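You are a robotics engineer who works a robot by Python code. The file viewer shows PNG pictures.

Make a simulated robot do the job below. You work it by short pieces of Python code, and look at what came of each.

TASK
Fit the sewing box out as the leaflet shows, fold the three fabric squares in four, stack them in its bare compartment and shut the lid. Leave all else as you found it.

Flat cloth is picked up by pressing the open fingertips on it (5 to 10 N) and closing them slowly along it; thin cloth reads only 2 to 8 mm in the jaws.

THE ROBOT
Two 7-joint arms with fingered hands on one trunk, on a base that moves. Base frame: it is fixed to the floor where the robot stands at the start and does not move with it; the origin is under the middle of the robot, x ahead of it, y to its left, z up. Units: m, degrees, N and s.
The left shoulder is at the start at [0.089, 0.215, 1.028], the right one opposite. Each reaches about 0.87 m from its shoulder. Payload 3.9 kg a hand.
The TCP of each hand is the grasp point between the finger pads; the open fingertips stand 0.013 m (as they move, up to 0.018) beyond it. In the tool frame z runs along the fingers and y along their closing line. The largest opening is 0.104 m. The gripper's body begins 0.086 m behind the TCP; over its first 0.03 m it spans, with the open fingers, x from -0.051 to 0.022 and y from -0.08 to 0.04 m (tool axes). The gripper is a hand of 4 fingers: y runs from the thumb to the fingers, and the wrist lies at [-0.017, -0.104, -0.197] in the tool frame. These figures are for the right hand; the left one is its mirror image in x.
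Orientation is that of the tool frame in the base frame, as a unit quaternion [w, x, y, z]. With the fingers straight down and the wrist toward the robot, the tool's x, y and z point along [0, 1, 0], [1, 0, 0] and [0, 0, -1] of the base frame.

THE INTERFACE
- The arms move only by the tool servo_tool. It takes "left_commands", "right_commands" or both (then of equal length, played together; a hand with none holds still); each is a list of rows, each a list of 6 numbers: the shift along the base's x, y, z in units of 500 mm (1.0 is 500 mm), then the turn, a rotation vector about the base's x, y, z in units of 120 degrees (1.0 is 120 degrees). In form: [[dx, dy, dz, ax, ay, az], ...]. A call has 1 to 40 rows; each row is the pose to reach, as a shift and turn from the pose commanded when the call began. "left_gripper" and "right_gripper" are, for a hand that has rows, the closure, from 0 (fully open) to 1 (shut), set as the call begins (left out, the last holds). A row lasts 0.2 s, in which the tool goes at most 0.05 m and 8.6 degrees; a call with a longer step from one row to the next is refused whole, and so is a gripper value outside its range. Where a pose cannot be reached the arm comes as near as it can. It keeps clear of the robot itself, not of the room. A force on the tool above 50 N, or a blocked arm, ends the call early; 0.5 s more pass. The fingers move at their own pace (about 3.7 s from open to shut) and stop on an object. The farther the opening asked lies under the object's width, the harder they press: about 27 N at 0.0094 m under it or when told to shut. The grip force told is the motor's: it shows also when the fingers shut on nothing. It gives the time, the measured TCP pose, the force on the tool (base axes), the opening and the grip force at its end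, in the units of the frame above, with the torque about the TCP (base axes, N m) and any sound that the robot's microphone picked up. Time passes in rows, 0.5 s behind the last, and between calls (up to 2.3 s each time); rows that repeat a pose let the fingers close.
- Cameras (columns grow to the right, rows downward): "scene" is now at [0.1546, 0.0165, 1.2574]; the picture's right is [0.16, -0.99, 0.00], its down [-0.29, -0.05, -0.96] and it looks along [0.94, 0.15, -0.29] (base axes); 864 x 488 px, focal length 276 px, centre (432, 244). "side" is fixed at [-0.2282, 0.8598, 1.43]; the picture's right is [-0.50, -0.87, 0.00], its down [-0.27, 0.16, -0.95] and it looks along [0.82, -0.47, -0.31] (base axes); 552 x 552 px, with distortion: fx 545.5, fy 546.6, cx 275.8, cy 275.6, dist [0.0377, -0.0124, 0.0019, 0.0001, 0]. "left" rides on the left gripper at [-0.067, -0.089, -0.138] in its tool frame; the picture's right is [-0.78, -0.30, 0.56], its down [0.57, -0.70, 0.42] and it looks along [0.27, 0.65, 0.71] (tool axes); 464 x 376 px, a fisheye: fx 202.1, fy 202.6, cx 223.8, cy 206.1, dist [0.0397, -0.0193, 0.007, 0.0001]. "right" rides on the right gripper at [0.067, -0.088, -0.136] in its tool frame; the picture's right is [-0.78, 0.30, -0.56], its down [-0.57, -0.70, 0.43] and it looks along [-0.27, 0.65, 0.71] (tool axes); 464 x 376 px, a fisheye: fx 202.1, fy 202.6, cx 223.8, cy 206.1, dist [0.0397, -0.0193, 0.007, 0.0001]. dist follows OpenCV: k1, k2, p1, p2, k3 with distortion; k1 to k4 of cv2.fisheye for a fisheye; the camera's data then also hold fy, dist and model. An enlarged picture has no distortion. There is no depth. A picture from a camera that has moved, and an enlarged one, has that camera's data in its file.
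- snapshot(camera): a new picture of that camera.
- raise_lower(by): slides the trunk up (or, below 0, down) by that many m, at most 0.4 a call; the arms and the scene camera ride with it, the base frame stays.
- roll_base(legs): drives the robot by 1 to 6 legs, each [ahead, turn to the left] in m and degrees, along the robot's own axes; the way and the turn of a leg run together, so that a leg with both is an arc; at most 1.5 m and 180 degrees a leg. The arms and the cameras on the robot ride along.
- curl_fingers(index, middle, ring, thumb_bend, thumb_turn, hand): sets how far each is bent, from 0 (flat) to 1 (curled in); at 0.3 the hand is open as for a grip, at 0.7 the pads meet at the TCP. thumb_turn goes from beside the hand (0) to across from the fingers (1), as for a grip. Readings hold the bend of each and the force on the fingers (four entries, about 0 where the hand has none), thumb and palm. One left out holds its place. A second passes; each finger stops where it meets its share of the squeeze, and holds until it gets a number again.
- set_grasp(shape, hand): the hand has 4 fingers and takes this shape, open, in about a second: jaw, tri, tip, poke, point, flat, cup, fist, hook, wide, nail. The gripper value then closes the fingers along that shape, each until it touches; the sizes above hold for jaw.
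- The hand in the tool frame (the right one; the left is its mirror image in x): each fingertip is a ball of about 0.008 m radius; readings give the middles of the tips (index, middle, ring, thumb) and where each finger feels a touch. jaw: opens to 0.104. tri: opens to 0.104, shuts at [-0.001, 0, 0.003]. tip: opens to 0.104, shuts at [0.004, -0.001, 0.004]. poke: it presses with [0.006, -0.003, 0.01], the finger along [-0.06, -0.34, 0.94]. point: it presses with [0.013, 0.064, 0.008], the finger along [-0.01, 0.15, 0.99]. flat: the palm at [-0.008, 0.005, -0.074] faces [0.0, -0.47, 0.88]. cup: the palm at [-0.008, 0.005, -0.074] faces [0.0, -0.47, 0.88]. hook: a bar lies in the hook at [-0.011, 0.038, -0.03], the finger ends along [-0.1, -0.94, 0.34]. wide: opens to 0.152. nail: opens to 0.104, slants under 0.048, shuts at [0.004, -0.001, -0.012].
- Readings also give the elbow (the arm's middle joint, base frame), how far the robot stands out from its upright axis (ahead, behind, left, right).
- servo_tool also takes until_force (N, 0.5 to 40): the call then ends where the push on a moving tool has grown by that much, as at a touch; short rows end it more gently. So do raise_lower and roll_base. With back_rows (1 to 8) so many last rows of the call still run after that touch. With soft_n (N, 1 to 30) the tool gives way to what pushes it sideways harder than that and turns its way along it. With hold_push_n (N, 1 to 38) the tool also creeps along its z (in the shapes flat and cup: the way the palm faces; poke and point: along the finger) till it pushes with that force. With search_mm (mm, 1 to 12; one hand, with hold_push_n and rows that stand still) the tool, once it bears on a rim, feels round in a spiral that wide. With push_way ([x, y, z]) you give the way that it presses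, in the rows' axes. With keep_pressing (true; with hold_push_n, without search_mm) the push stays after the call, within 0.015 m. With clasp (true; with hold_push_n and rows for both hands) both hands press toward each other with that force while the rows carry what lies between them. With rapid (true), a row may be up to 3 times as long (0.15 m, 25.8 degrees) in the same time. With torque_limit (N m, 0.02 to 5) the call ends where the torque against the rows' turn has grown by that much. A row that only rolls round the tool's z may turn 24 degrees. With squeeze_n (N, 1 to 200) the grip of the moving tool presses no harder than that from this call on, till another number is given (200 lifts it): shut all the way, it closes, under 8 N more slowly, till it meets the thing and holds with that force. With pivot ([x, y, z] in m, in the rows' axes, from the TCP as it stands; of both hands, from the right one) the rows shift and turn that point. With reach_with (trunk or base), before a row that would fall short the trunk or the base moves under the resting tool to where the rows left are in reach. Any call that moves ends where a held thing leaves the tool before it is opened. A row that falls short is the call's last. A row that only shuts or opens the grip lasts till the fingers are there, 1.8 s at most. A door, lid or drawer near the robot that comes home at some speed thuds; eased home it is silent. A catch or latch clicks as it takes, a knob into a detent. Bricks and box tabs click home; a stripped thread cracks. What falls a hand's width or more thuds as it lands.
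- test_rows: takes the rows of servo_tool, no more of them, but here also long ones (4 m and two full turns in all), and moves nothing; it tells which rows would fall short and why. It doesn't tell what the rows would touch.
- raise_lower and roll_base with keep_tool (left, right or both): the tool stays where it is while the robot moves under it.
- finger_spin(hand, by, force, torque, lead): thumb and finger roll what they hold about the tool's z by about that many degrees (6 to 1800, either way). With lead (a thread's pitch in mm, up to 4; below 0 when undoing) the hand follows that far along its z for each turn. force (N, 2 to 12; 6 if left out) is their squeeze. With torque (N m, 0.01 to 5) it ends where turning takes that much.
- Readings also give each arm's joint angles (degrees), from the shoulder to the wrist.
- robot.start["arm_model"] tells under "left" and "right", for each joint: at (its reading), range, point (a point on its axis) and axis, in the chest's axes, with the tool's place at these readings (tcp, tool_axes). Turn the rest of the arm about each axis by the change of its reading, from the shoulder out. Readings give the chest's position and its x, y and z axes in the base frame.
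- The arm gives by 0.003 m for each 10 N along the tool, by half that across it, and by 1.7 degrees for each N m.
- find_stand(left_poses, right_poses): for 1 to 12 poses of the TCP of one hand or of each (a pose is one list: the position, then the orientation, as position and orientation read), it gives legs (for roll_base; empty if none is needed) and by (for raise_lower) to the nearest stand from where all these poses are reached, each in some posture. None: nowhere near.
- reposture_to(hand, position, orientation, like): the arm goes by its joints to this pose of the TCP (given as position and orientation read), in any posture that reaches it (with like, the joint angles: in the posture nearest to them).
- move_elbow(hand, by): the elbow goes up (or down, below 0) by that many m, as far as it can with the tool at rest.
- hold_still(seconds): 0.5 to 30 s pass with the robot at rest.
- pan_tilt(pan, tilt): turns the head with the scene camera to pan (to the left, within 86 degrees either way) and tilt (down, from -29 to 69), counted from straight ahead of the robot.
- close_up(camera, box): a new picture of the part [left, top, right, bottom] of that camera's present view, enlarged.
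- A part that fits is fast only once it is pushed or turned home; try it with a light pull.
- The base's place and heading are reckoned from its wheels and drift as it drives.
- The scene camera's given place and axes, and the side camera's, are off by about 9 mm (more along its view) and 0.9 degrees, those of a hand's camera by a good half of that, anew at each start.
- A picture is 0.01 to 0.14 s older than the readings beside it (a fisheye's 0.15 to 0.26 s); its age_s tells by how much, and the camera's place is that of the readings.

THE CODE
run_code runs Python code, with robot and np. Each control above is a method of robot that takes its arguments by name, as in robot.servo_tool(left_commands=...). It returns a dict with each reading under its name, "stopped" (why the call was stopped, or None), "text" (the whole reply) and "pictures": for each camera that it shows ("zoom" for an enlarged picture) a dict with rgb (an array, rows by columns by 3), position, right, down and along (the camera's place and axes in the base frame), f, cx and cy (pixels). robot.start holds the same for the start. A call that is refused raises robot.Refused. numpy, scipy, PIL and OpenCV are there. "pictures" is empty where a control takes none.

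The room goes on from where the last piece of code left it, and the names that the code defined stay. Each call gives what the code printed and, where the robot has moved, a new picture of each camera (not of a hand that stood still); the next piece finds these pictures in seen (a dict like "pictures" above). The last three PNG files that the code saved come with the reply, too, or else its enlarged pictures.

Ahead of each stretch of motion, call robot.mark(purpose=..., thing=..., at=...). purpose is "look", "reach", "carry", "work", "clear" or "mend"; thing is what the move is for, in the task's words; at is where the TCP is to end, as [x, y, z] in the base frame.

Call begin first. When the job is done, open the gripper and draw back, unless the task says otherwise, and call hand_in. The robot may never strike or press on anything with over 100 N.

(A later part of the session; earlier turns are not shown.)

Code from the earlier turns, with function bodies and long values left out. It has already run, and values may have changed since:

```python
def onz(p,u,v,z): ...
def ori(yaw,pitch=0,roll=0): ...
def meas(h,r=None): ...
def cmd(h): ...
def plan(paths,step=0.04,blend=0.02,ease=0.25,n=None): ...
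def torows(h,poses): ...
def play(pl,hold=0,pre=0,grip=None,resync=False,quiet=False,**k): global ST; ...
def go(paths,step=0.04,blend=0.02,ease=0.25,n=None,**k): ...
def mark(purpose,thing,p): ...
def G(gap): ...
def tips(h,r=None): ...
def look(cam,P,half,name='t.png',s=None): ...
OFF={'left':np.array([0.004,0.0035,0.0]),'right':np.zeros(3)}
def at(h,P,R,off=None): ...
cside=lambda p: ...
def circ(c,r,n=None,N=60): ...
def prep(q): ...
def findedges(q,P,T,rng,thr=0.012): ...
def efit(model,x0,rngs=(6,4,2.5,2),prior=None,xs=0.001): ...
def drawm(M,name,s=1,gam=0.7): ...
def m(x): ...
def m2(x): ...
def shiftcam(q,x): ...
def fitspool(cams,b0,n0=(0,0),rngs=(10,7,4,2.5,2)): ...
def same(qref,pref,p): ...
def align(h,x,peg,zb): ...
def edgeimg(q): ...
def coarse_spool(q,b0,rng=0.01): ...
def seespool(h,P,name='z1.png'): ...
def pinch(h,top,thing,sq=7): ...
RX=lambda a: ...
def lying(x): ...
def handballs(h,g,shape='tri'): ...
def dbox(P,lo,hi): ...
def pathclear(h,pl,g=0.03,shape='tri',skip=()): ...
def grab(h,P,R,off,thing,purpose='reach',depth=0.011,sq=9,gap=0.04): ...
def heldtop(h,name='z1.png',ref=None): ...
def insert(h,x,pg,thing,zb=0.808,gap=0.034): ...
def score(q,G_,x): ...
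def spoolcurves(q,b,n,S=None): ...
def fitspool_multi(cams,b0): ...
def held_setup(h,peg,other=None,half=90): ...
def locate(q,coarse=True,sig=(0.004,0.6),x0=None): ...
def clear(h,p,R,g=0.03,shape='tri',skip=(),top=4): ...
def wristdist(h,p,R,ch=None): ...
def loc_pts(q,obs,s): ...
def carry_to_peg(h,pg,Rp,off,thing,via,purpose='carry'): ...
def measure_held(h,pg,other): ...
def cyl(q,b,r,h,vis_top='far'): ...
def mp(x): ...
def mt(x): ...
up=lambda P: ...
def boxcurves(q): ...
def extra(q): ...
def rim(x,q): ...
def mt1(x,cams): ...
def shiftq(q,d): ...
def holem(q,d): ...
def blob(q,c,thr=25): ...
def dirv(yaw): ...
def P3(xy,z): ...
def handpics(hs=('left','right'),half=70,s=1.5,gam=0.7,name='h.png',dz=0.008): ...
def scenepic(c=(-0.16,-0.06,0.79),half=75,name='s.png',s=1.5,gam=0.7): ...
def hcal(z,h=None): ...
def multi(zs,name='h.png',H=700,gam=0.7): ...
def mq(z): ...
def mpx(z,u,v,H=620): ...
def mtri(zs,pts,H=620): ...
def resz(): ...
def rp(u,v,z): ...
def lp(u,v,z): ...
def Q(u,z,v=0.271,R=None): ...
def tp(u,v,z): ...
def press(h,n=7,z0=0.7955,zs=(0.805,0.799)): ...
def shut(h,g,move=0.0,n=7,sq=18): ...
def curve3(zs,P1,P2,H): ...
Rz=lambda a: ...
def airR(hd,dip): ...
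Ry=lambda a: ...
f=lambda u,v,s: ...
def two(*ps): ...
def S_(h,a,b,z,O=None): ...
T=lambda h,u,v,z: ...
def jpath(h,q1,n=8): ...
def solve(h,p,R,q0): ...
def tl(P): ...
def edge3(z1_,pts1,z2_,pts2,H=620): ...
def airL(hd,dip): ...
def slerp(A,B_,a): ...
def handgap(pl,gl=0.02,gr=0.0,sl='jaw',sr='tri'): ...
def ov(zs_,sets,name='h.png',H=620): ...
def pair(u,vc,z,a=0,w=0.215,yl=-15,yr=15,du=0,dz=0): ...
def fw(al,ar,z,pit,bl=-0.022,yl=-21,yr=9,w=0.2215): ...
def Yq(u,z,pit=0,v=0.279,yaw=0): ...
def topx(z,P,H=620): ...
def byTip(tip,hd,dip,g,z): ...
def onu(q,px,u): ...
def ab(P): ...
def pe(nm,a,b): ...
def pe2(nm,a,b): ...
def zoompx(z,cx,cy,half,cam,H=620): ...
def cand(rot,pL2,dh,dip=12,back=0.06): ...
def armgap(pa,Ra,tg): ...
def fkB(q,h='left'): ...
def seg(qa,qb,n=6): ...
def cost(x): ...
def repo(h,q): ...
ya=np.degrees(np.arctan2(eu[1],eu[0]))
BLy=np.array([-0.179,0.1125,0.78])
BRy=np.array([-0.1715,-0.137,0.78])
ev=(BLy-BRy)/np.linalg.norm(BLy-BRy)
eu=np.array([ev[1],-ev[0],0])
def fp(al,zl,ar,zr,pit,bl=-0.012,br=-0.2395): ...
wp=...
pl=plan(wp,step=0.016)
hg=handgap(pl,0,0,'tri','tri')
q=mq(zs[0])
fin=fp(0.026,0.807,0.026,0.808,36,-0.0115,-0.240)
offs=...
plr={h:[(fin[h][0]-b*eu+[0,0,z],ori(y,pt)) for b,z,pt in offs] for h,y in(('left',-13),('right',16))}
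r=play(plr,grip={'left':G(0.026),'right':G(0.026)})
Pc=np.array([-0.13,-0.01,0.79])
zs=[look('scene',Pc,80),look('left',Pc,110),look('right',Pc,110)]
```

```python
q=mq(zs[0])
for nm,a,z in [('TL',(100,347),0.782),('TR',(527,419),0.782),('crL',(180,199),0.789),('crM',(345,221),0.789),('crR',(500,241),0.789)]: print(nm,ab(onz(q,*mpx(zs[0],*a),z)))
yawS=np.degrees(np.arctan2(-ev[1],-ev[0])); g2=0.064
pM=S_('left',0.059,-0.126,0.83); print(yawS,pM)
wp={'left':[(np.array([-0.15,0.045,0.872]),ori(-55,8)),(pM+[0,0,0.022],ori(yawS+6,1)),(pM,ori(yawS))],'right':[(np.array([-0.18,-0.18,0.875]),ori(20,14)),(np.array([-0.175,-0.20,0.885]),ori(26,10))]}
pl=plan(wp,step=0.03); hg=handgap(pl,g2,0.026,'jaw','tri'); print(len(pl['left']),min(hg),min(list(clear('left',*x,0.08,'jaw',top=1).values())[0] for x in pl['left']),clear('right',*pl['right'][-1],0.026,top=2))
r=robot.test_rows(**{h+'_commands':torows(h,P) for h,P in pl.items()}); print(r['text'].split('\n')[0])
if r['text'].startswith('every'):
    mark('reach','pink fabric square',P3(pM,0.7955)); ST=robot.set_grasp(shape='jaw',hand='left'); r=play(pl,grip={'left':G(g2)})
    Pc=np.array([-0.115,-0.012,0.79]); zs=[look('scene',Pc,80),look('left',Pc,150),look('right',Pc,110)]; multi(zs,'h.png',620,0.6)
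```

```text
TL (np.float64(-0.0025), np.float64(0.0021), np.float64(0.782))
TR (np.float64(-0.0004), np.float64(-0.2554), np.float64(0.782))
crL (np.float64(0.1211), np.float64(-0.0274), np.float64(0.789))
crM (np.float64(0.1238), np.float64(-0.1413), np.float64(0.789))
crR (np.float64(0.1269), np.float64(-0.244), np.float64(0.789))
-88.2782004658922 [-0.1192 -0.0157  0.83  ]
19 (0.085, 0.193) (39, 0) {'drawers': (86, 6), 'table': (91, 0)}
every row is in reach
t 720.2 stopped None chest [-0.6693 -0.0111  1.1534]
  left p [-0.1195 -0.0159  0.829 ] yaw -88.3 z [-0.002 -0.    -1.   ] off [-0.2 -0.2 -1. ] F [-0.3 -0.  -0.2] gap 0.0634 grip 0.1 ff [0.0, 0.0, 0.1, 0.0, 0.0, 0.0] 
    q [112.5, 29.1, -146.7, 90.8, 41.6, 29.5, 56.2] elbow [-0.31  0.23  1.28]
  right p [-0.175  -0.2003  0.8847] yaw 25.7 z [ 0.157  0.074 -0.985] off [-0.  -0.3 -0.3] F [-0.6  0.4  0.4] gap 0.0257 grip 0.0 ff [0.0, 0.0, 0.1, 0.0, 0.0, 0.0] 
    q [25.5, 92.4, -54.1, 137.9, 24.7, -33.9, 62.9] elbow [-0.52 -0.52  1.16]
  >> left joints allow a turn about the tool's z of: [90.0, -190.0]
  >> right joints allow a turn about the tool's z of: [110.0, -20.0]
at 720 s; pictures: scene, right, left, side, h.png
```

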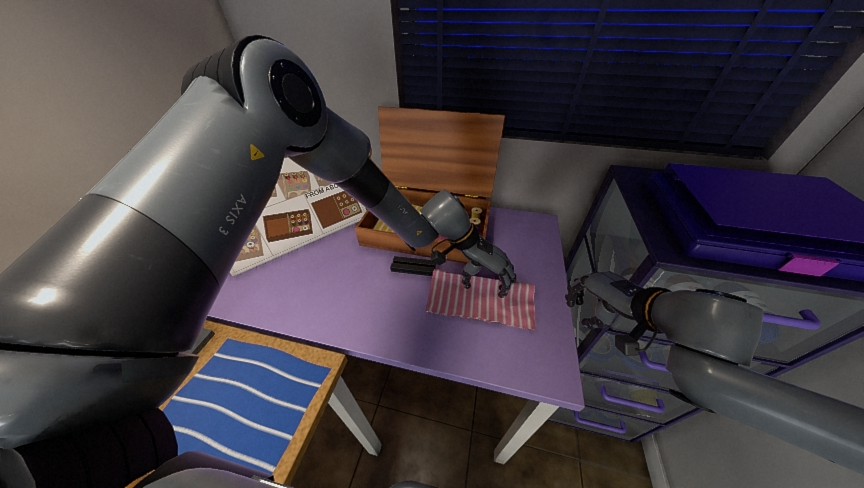

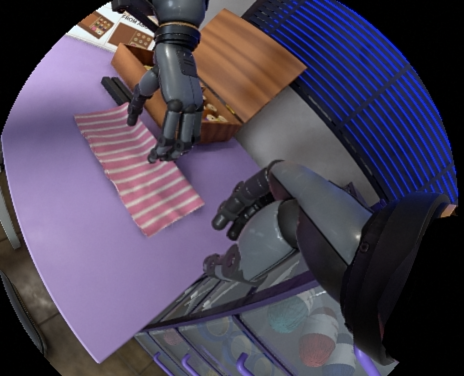

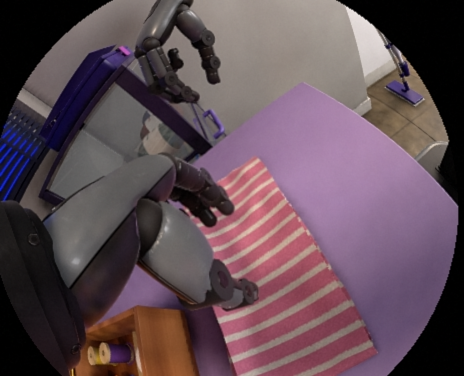

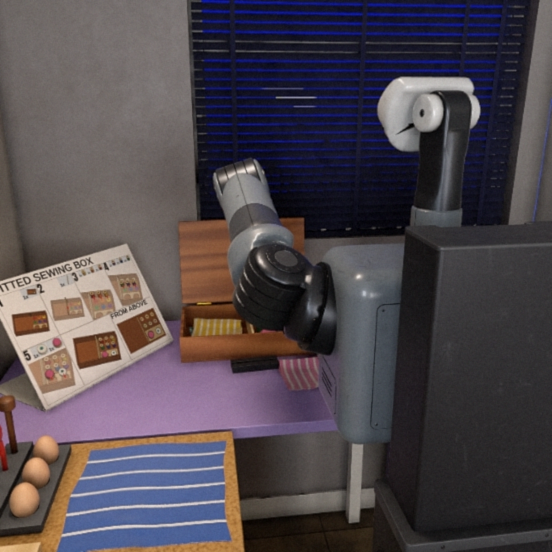

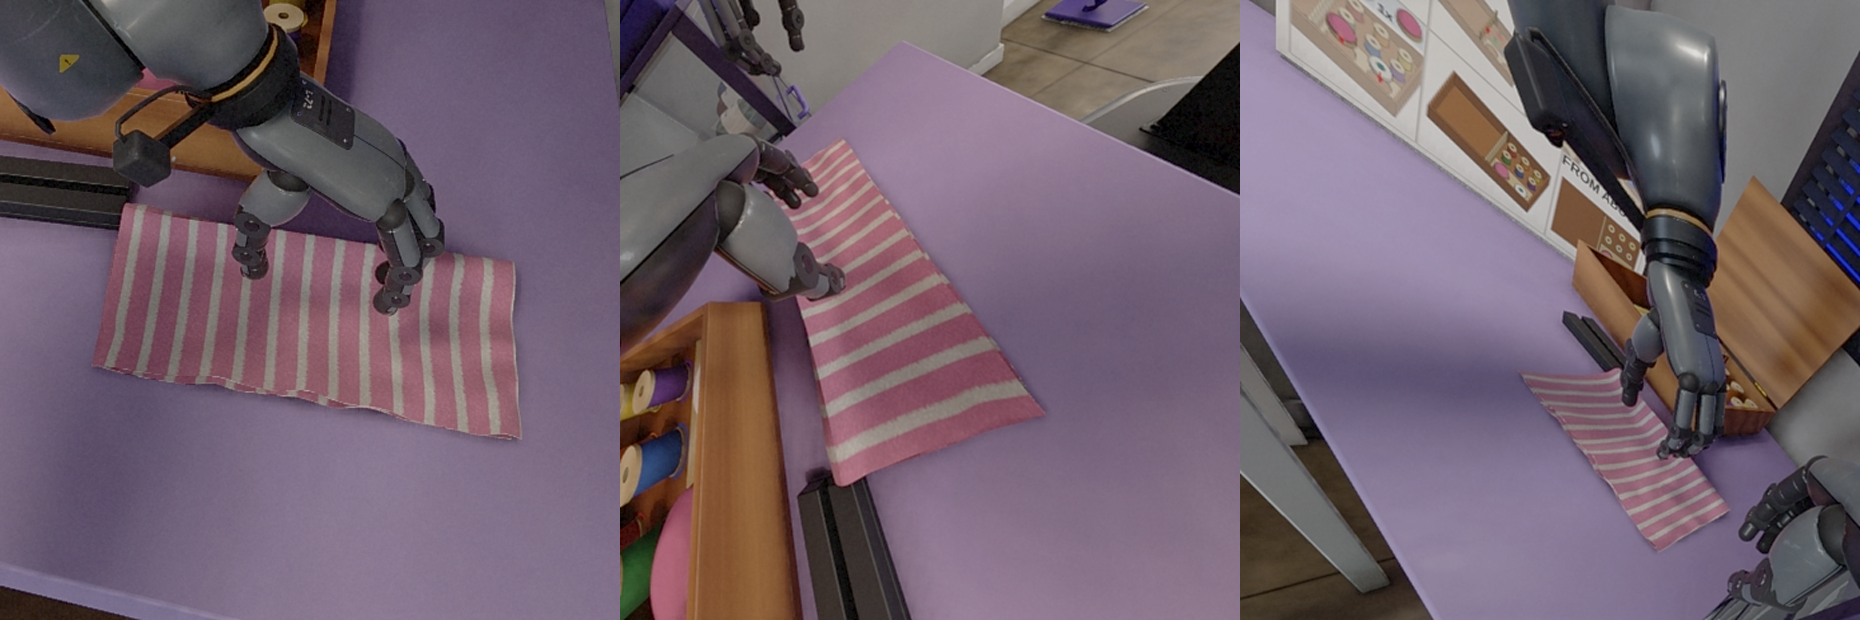

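```python
q=mq(zs[0]); C=[onz(q,*mpx(zs[0],*a),z) for a,z in [((93,366),0.782),((124,205),0.789),((515,262),0.789),((522,439),0.782)]]; print([ab(c) for c in C],ab(np.mean(C,0)))
print([ab(t+OFF['left']) for t in tips('left')])
mark('work','pink fabric square',P3(pM,0.7955))
r=press('left',n=8,zs=(0.818,0.808,0.801,0.798)); print(r['stopped'],meas('left')[0].round(4),r['left_ft_force'])
p,R=cmd('left'); r=play({'left':[(p,R)]*5},grip={'left':G(0.034)},hold_push_n=8,squeeze_n=18)
Pc=np.array([-0.135,-0.015,0.80]); zs=[look('scene',Pc,45),look('left',Pc,110),look('right',Pc,55)]; multi(zs,'h.png',620,0.6)
```

```text
[(np.float64(-0.0031), np.float64(0.0025), np.float64(0.782)), (np.float64(0.1253), np.float64(0.0091), np.float64(0.789)), (np.float64(0.1272), np.float64(-0.2575), np.float64(0.789)), (np.float64(-0.0014), np.float64(-0.2558), np.float64(0.782))] (np.float64(0.062), np.float64(-0.1254), np.float64(0.7855))
[(np.float64(0.0486), np.float64(-0.1645), np.float64(0.822)), (np.float64(0.0699), np.float64(-0.166), np.float64(0.8222)), (np.float64(0.0919), np.float64(-0.166), np.float64(0.8262)), (np.float64(0.0588), np.float64(-0.0857), np.float64(0.8236))]
None [-0.1185 -0.0166  0.791 ] [-0.8, 1.4, 6.7]
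t 724.8 stopped None chest [-0.6706 -0.011   1.1535]
  left p [-0.1185 -0.0168  0.7906] yaw -88.2 z [ 0.002 -0.008 -1.   ] off [ 0.7 -1.2 -4.9] F [-0.7 -0.3 10.3] gap 0.0229 grip 0.8 ff [0.1, 0.1, 0.1, 0.1, 0.5, 0.0] 
    q [105.9, 27.6, -144.8, 86.6, 41.7, 27.8, 53.5] elbow [-0.3   0.23  1.24]
  >> left_mean force: [-0.8, -0.54, 7.49]
  >> left_touch: [-, -, -, [-0.0035, -0.0219, 0.012]]
  >> right_mean force: [-0.31, 0.55, 0.44]
  >> left joints allow a turn about the tool's z of: [70.0, -190.0]
at 725 s; pictures: scene, left, side, h.png
```

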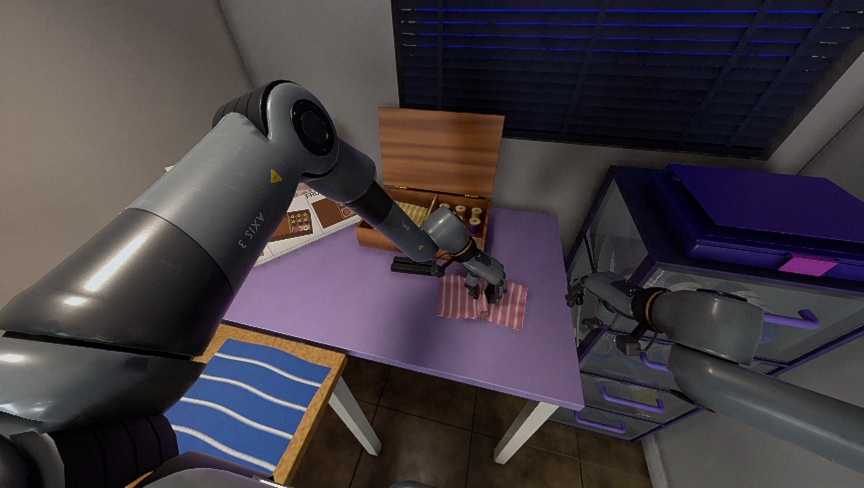

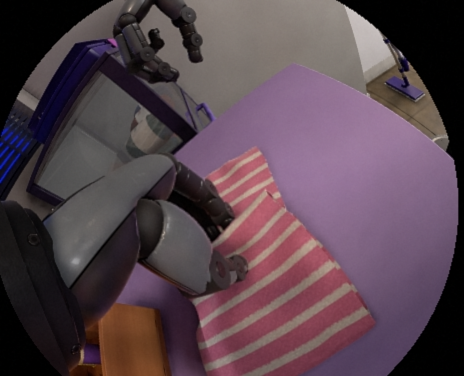

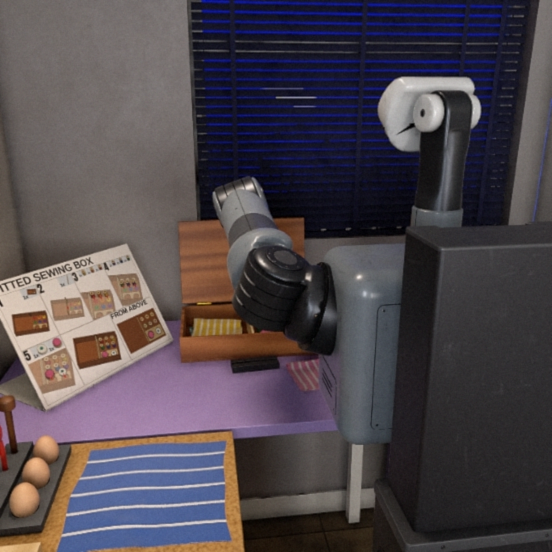

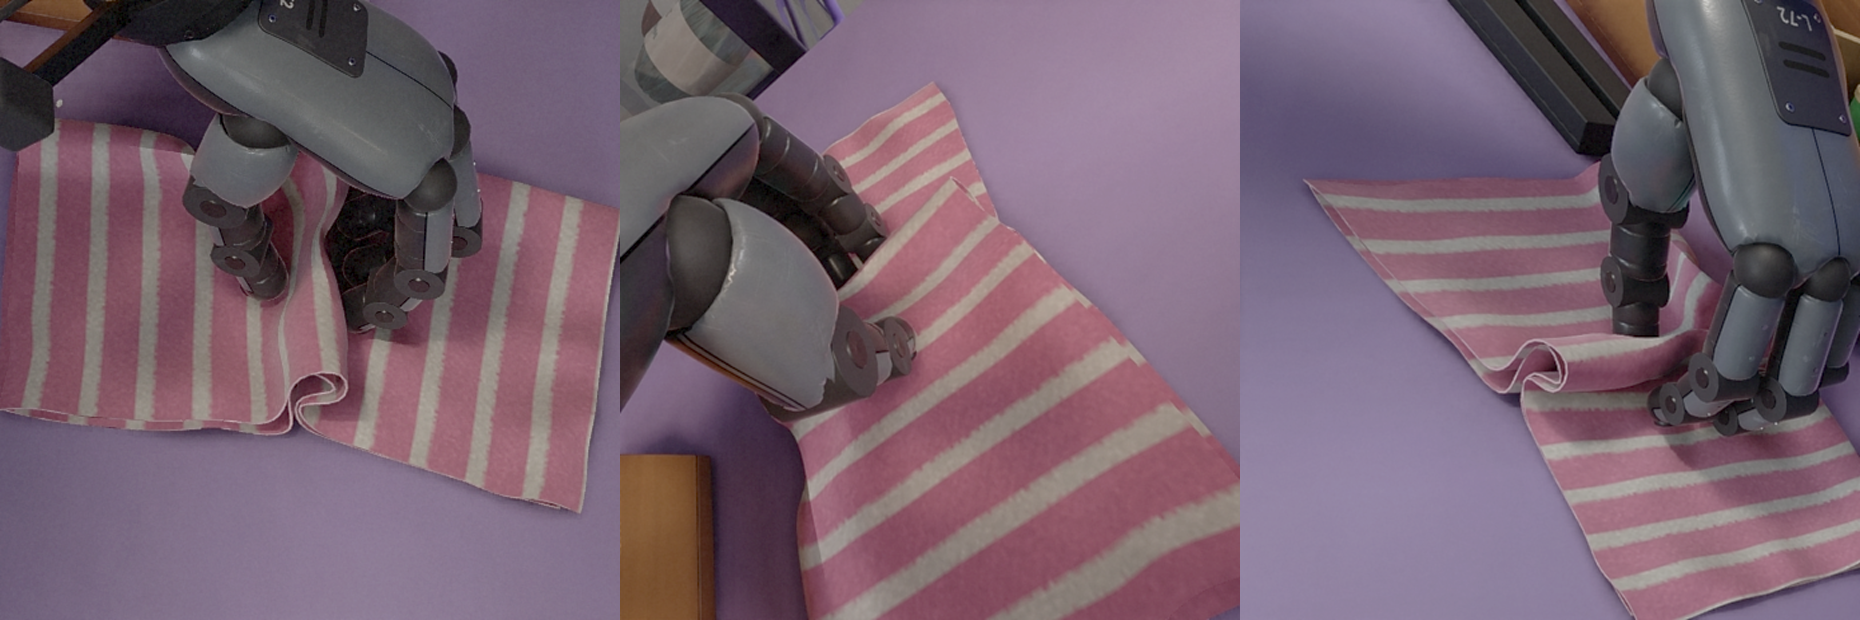

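```python
r=shut('left',0.024,n=7)
resz(); p,R=cmd('left'); print(p)
r=play({'left':[(P3(p,z),R) for z in (0.801,0.808,0.817,0.828,0.838,0.845)]})
Pc=np.array([-0.13,-0.015,0.815]); zs=[look('scene',Pc,45),look('left',Pc,110),look('right',Pc,55)]; multi(zs,'h.png',620,0.6)
```

```text
t 727.2 stopped None chest [-0.6702 -0.0112  1.1534]
  left p [-0.1185 -0.017   0.791 ] yaw -88.2 z [ 0.001 -0.006 -1.   ] off [ 0.8 -1.3 -4.5] F [ 0.7 -0.8  8.5] gap 0.0084 grip 18.5 ff [0.0, 0.0, 0.0, 0.0, 0.0, 0.1] 
    q [106.1, 27.6, -144.8, 86.9, 41.7, 27.6, 53.5] elbow [-0.3   0.23  1.24]
  >> left_mean force: [-0.65, -0.57, 7.43]
  >> right_mean force: [-0.22, 0.51, 0.52]
  >> left joints allow a turn about the tool's z of: [70.0, -190.0]
[-0.1185 -0.017   0.791 ]
t 728.9 stopped None chest [-0.6695 -0.0112  1.1536]
  left p [-0.119  -0.0154  0.841 ] yaw -88.2 z [ 0.    -0.002 -1.   ] off [-0.5  1.6 -4. ] F [-0.3 -0.2 -0.2] gap 0.0057 grip 17.8 ff [0.0, 0.1, 0.0, 0.1, 0.0, 0.0] 
    q [110.3, 33.7, -142.0, 89.8, 28.8, 28.6, 65.2] elbow [-0.31  0.25  1.27]
  >> left joints allow a turn about the tool's z of: [200.0, -180.0]
at 729 s; pictures: scene, left, side, h.png
```

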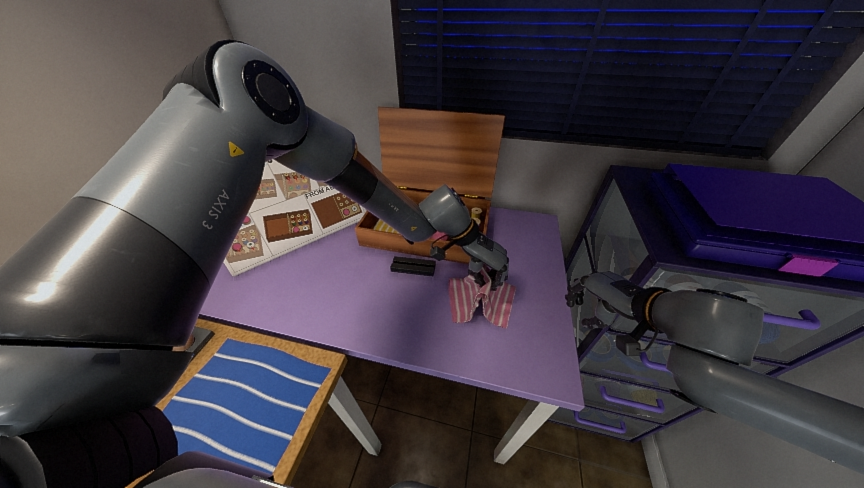

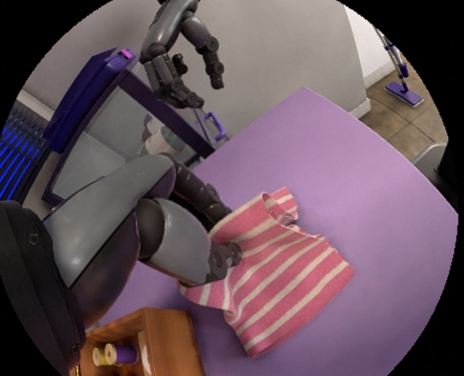

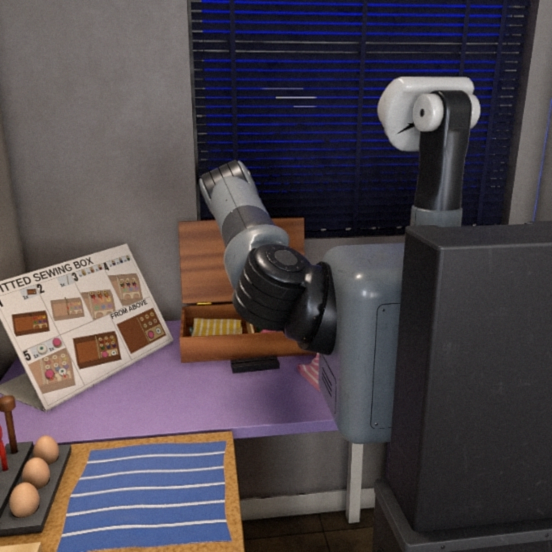

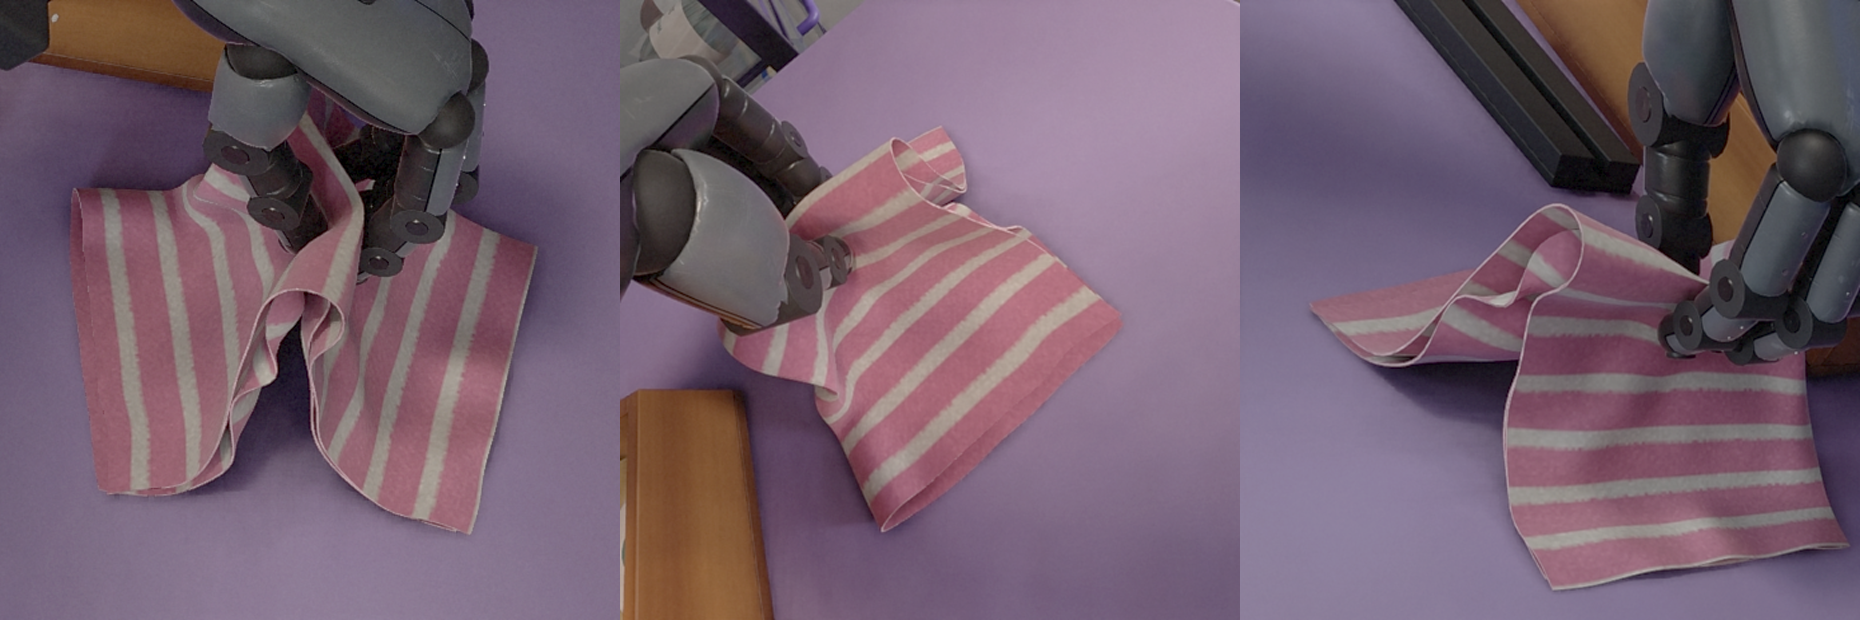

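```python
resz(); p,R=cmd('left')
mark('carry','pink fabric square',[0.14,0.274,0.84])
r=go({'left':[(P3(p,0.945)+[-0.008,0,0],R)]},step=0.016,hold=2)
Pc=np.array([-0.127,-0.015,0.895]); zs=[look('scene',Pc,55),look('left',Pc,110),look('right',Pc,80)]; multi(zs,'h.png',620,0.6)
```

```text
t 731.2 stopped None chest [-0.6691 -0.0107  1.1527]
  left p [-0.1271 -0.0159  0.9448] yaw -88.3 z [ 0.003 -0.004 -1.   ] off [-0.1 -0.5 -0.2] F [-0.4 -0.3 -0.1] gap 0.0057 grip 18.1 ff [0.0, 0.0, 0.0, 0.0, 0.1, 0.1] 
    q [115.5, 46.0, -132.1, 92.0, 0.7, 35.2, 91.6] elbow [-0.34  0.3   1.31]
  >> left_mean force: [-0.64, -0.05, -0.2]
  >> right_mean force: [-0.26, 0.53, 0.52]
  >> left joints allow a turn about the tool's z of: [320.0, -50.0]
at 732 s; pictures: scene, left, side, h.png
```

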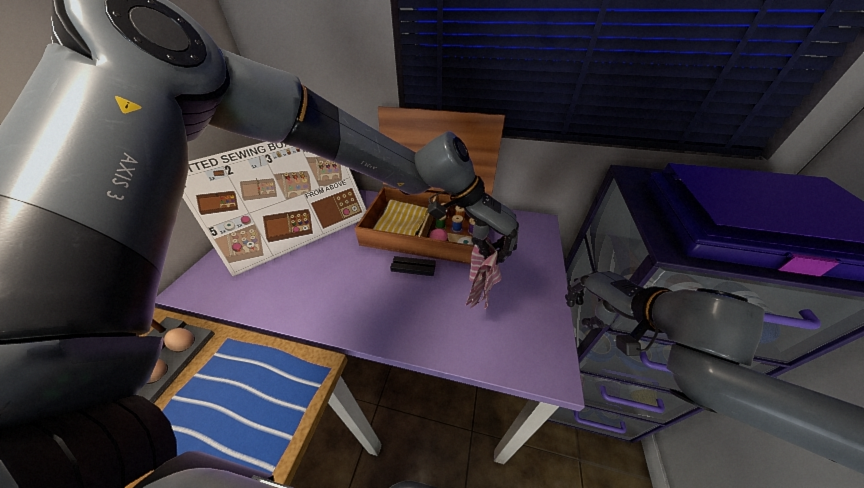

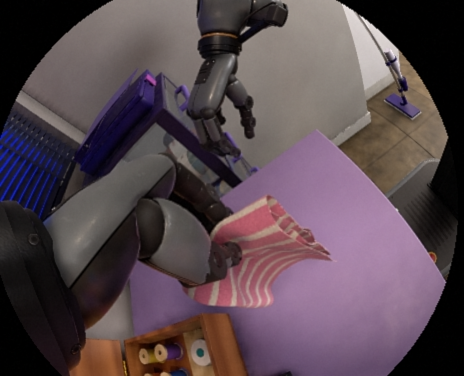

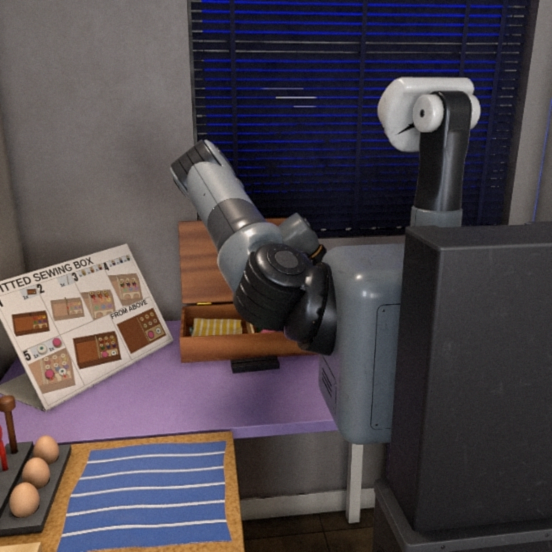

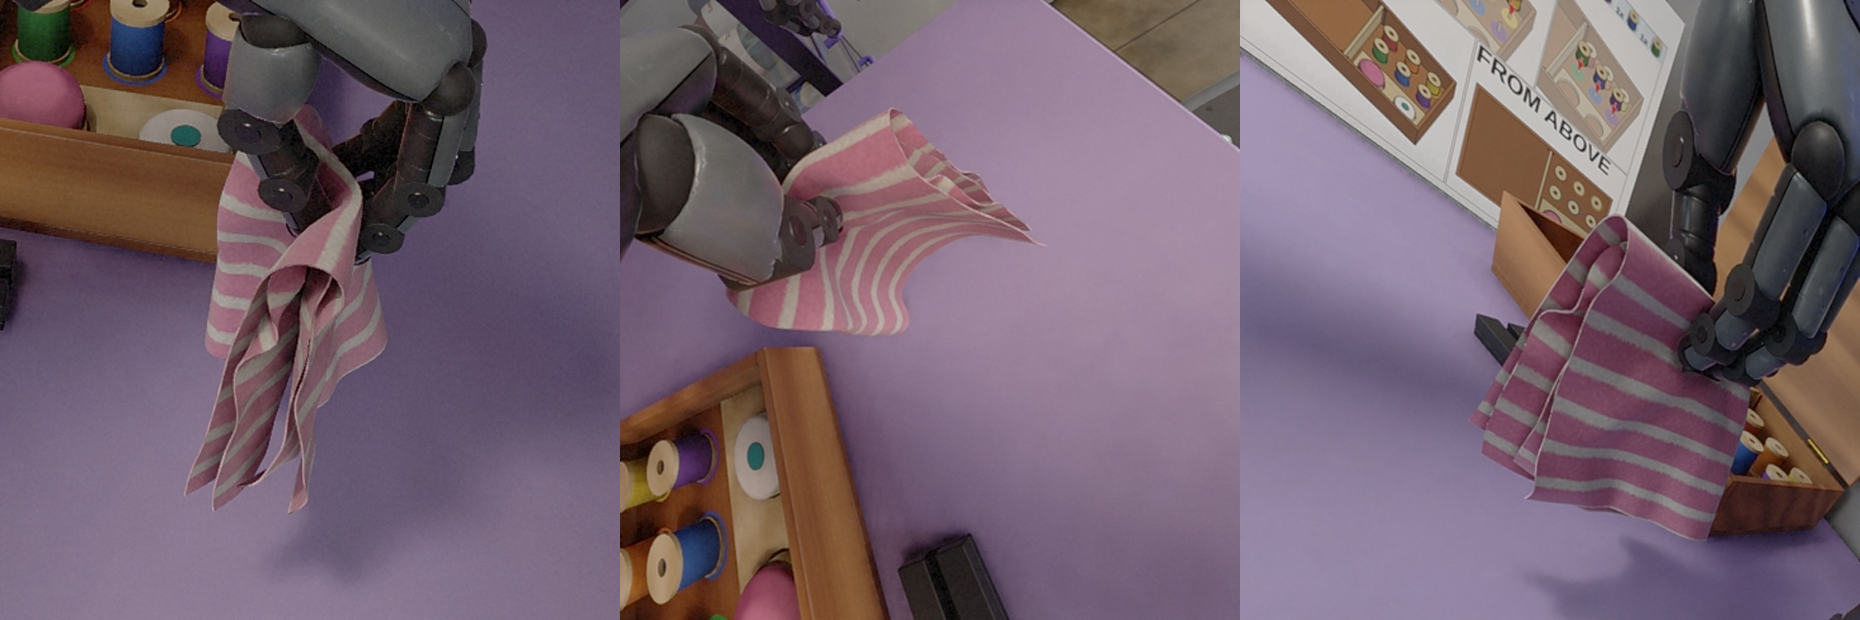

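```python
pr,Rr=meas('left')
for nm,a in [('thumb open',[(184,496),(1047,245),(1468,419)]),('thumb inner',[(213,511),(1032,232),(1482,452)]),('fing open',[(290,513),None,(1525,498)]),('thumb crease',[(208,352),(905,330),None]),('fing crease',[(385,350),None,(1706,539)]),('ridge open',[(305,265),(895,108),(1617,216)])]:
    P,e=mtri(zs,a); print(nm,e,tl(P-OFF['left']))
vq=0.271
wpA=[Yq(-0.125,0.955,0,0.11,-58),Yq(-0.09,0.95,0,0.245,-14),Yq(-0.048,0.93,0,vq,-3),Yq(0,0.90,0,vq,-3),Yq(0.045,0.884,0,vq,-3)]
pl=plan({'left':wpA},step=0.03); print(len(pl['left']))
r=robot.test_rows(left_commands=torows('left',pl['left']+[Yq(0.10,0.868,2,vq,-4),Yq(0.135,0.842,10,vq,-4)])); print(r['text'].split('\n')[0])
```

```text
thumb open [1.7 0.6 1.4] [-0.0724 -0.0348  0.0813]
thumb inner [1.4 0.1 1.4] [-0.0707 -0.0238  0.0907]
fing open [1. 1.] [-0.0649  0.0049  0.0928]
thumb crease [0.3 0.3] [ 0.0232 -0.0342  0.1134]
fing crease [6.7 6.7] [0.032  0.0416 0.0957]
ridge open [2.9 2.6 2.1] [-0.0551 -0.0027 -0.0327]
26
every row is in reach
at 732 s; pictures: scene, side
```

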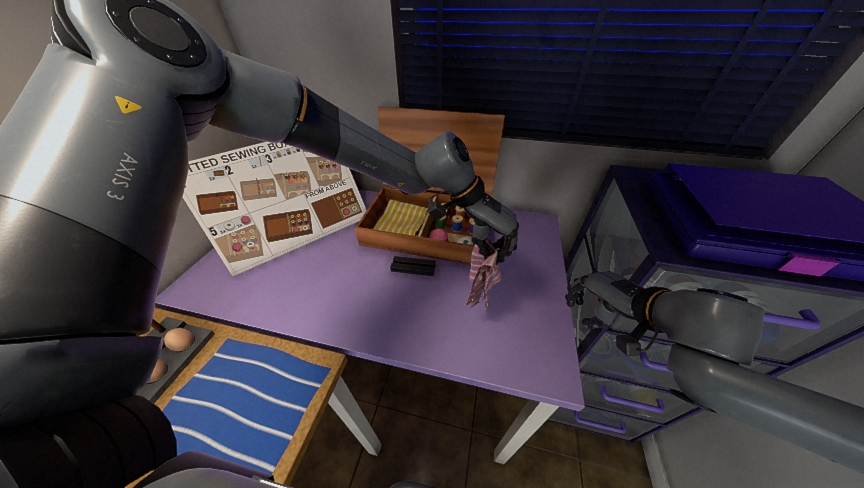

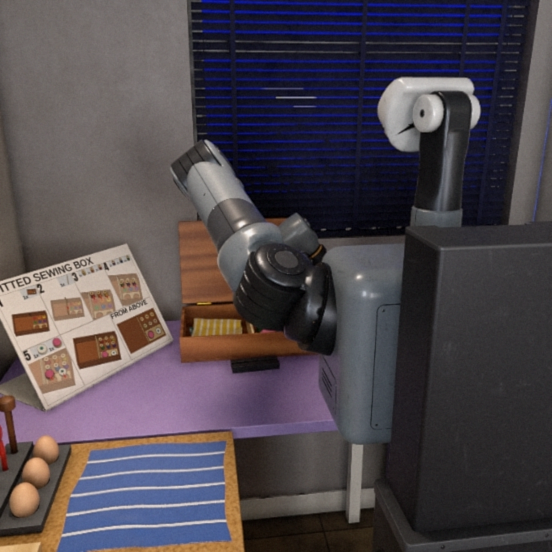

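```python
vq=0.277
wpA=[Yq(-0.125,0.955,0,0.11,-58),Yq(-0.09,0.95,0,0.25,-18),Yq(-0.048,0.93,0,vq,-8),Yq(0,0.90,0,vq,-8),Yq(0.048,0.884,0,vq,-8)]
pl=plan({'left':wpA},step=0.03)
r=robot.test_rows(left_commands=torows('left',pl['left'])); print(len(pl['left']),r['text'].split('\n')[0])
if r['text'].startswith('every'):
    r=play(pl)
    Pc=np.array([0.03,0.275,0.86]); zs=[look('scene',Pc,50),look('left',Pc,130),look('right',Pc,40)]; multi(zs,'h.png',620,0.6)
```

```text
25 every row is in reach
t 738.9 stopped None chest [-0.6694 -0.0108  1.1538]
  left p [0.0478 0.2765 0.8835] yaw -8.2 z [-0.003 -0.    -1.   ] off [-0.2 -0.5 -0.5] F [-0.6 -0.1 -0.3] gap 0.0048 grip 18.2 ff [0.1, 0.0, 0.0, 0.0, 0.0, 0.1] 
    q [40.5, 26.6, 7.1, 65.5, -150.6, 73.4, 165.9] elbow [-0.38  0.32  0.99]
  >> left joints allow a turn about the tool's z of: [50.0, 0.0]
at 739 s; pictures: scene, left, side, h.png
```

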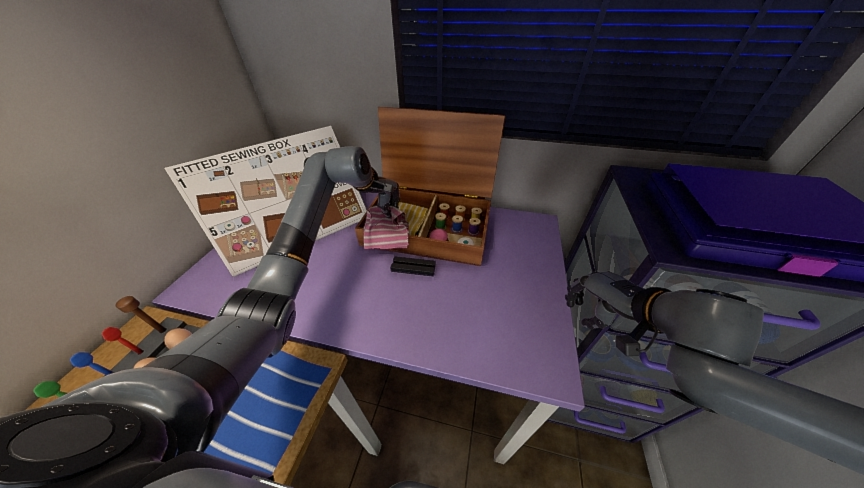

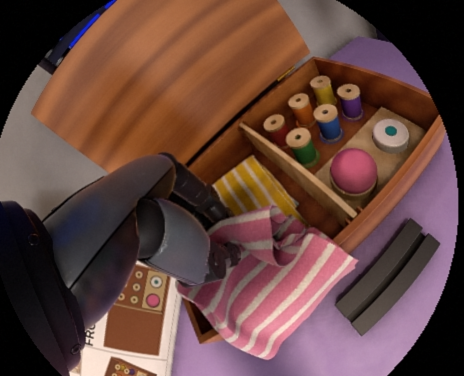

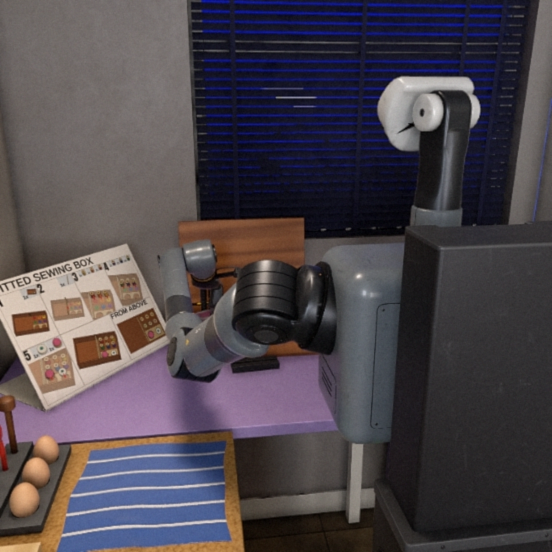

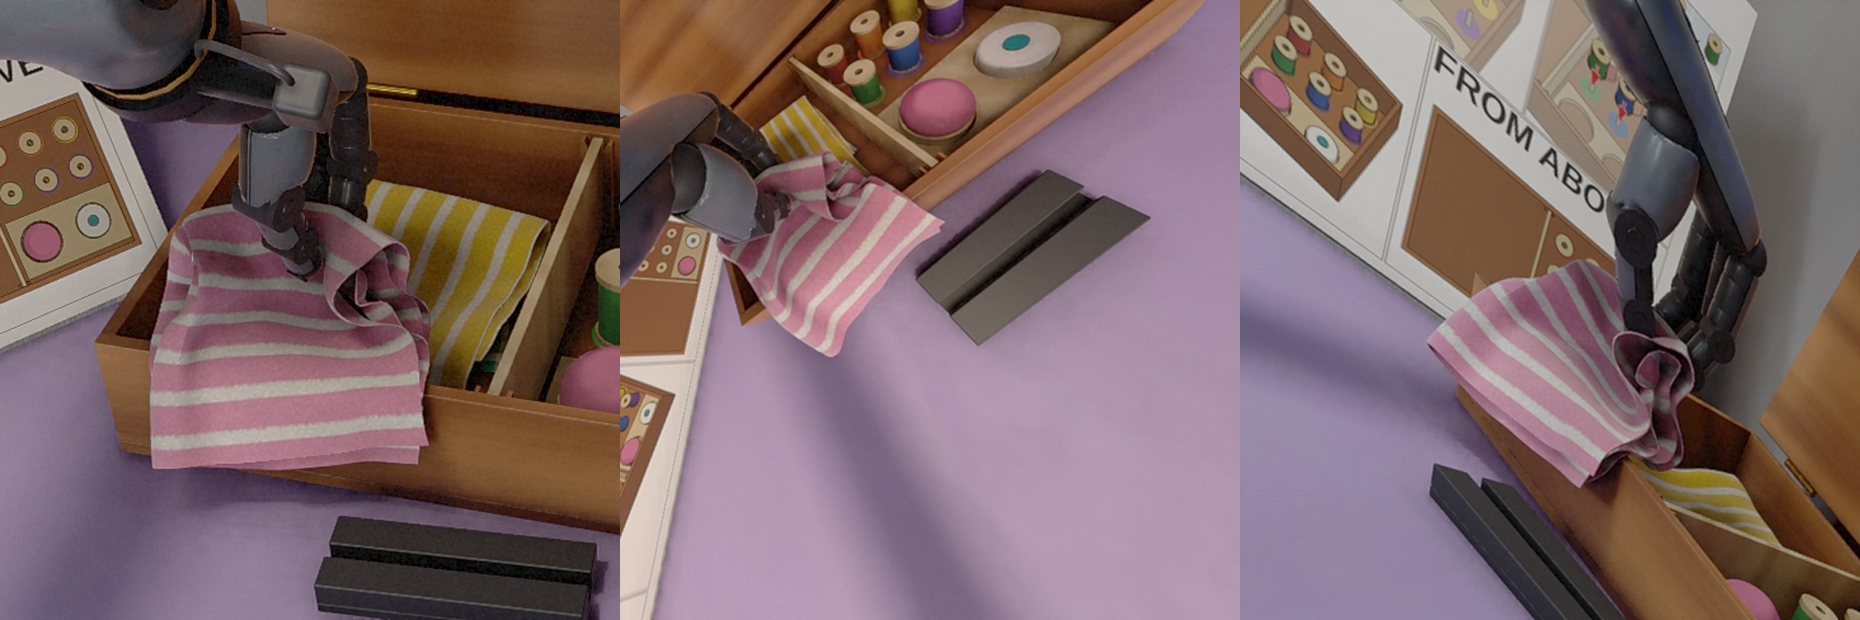

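```python
Pc=np.array([0.02,0.225,0.865]); z3=[look('scene',Pc,22),look('left',Pc,55),look('right',Pc,24)]; multi(z3,'h.png',620,0.5)
for nm,a in [('end right',[(428,444),(943,221),(1578,487)]),('end left',[(153,468),(832,356),(1427,343)])]: print(nm,*mtri(zs,a))
```

```text
end right [-0.0224  0.2038  0.8355] [1.8 4.8 6.3]
end left [-0.0474  0.3233  0.8235] [3.5 4.6 2.8]
at 739 s; pictures: h.png
```

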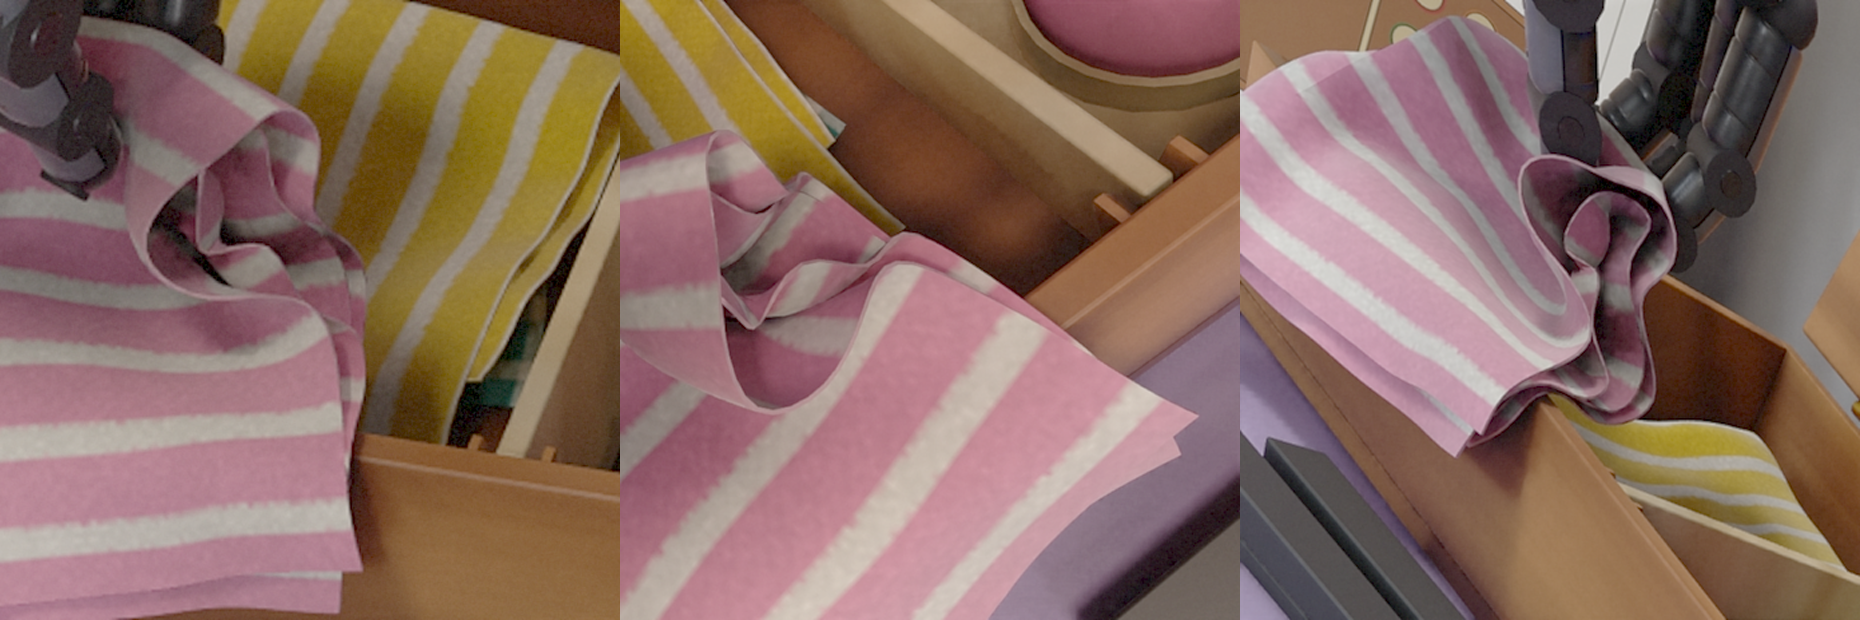

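```python
vq=0.276
wpB=[Yq(0.08,0.884,0,vq,-9),Yq(0.112,0.873,3,vq,-10),Yq(0.127,0.857,7,vq,-10),Yq(0.131,0.842,10,vq,-10)]
pl=plan({'left':wpB},step=0.014)
r=robot.test_rows(left_commands=torows('left',pl['left'])); print(len(pl['left']),r['text'].split('\n')[0])
if r['text'].startswith('every'):
    r=play(pl,hold=1)
    Pc=np.array([0.09,0.275,0.83]); zs=[look('scene',Pc,42),look('left',Pc,130),look('right',Pc,30)]; multi(zs,'h.png',620,0.55)
```

```text
10 every row is in reach
t 742.1 stopped None chest [-0.6694 -0.0109  1.1538]
  left p [0.1309 0.2757 0.8421] yaw -10.0 z [ 0.173 -0.03  -0.984] off [-0.1 -0.3  0.1] F [-0.5 -0.5  0. ] gap 0.0048 grip 18.1 ff [0.0, 0.0, 0.0, 0.0, 0.1, 0.0] 
    q [51.4, 22.5, 11.4, 35.5, -146.6, 47.5, 149.0] elbow [-0.35  0.29  1.02]
  >> left joints allow a turn about the tool's z of: [20.0, -10.0]
at 742 s; pictures: scene, left, side, h.png
```

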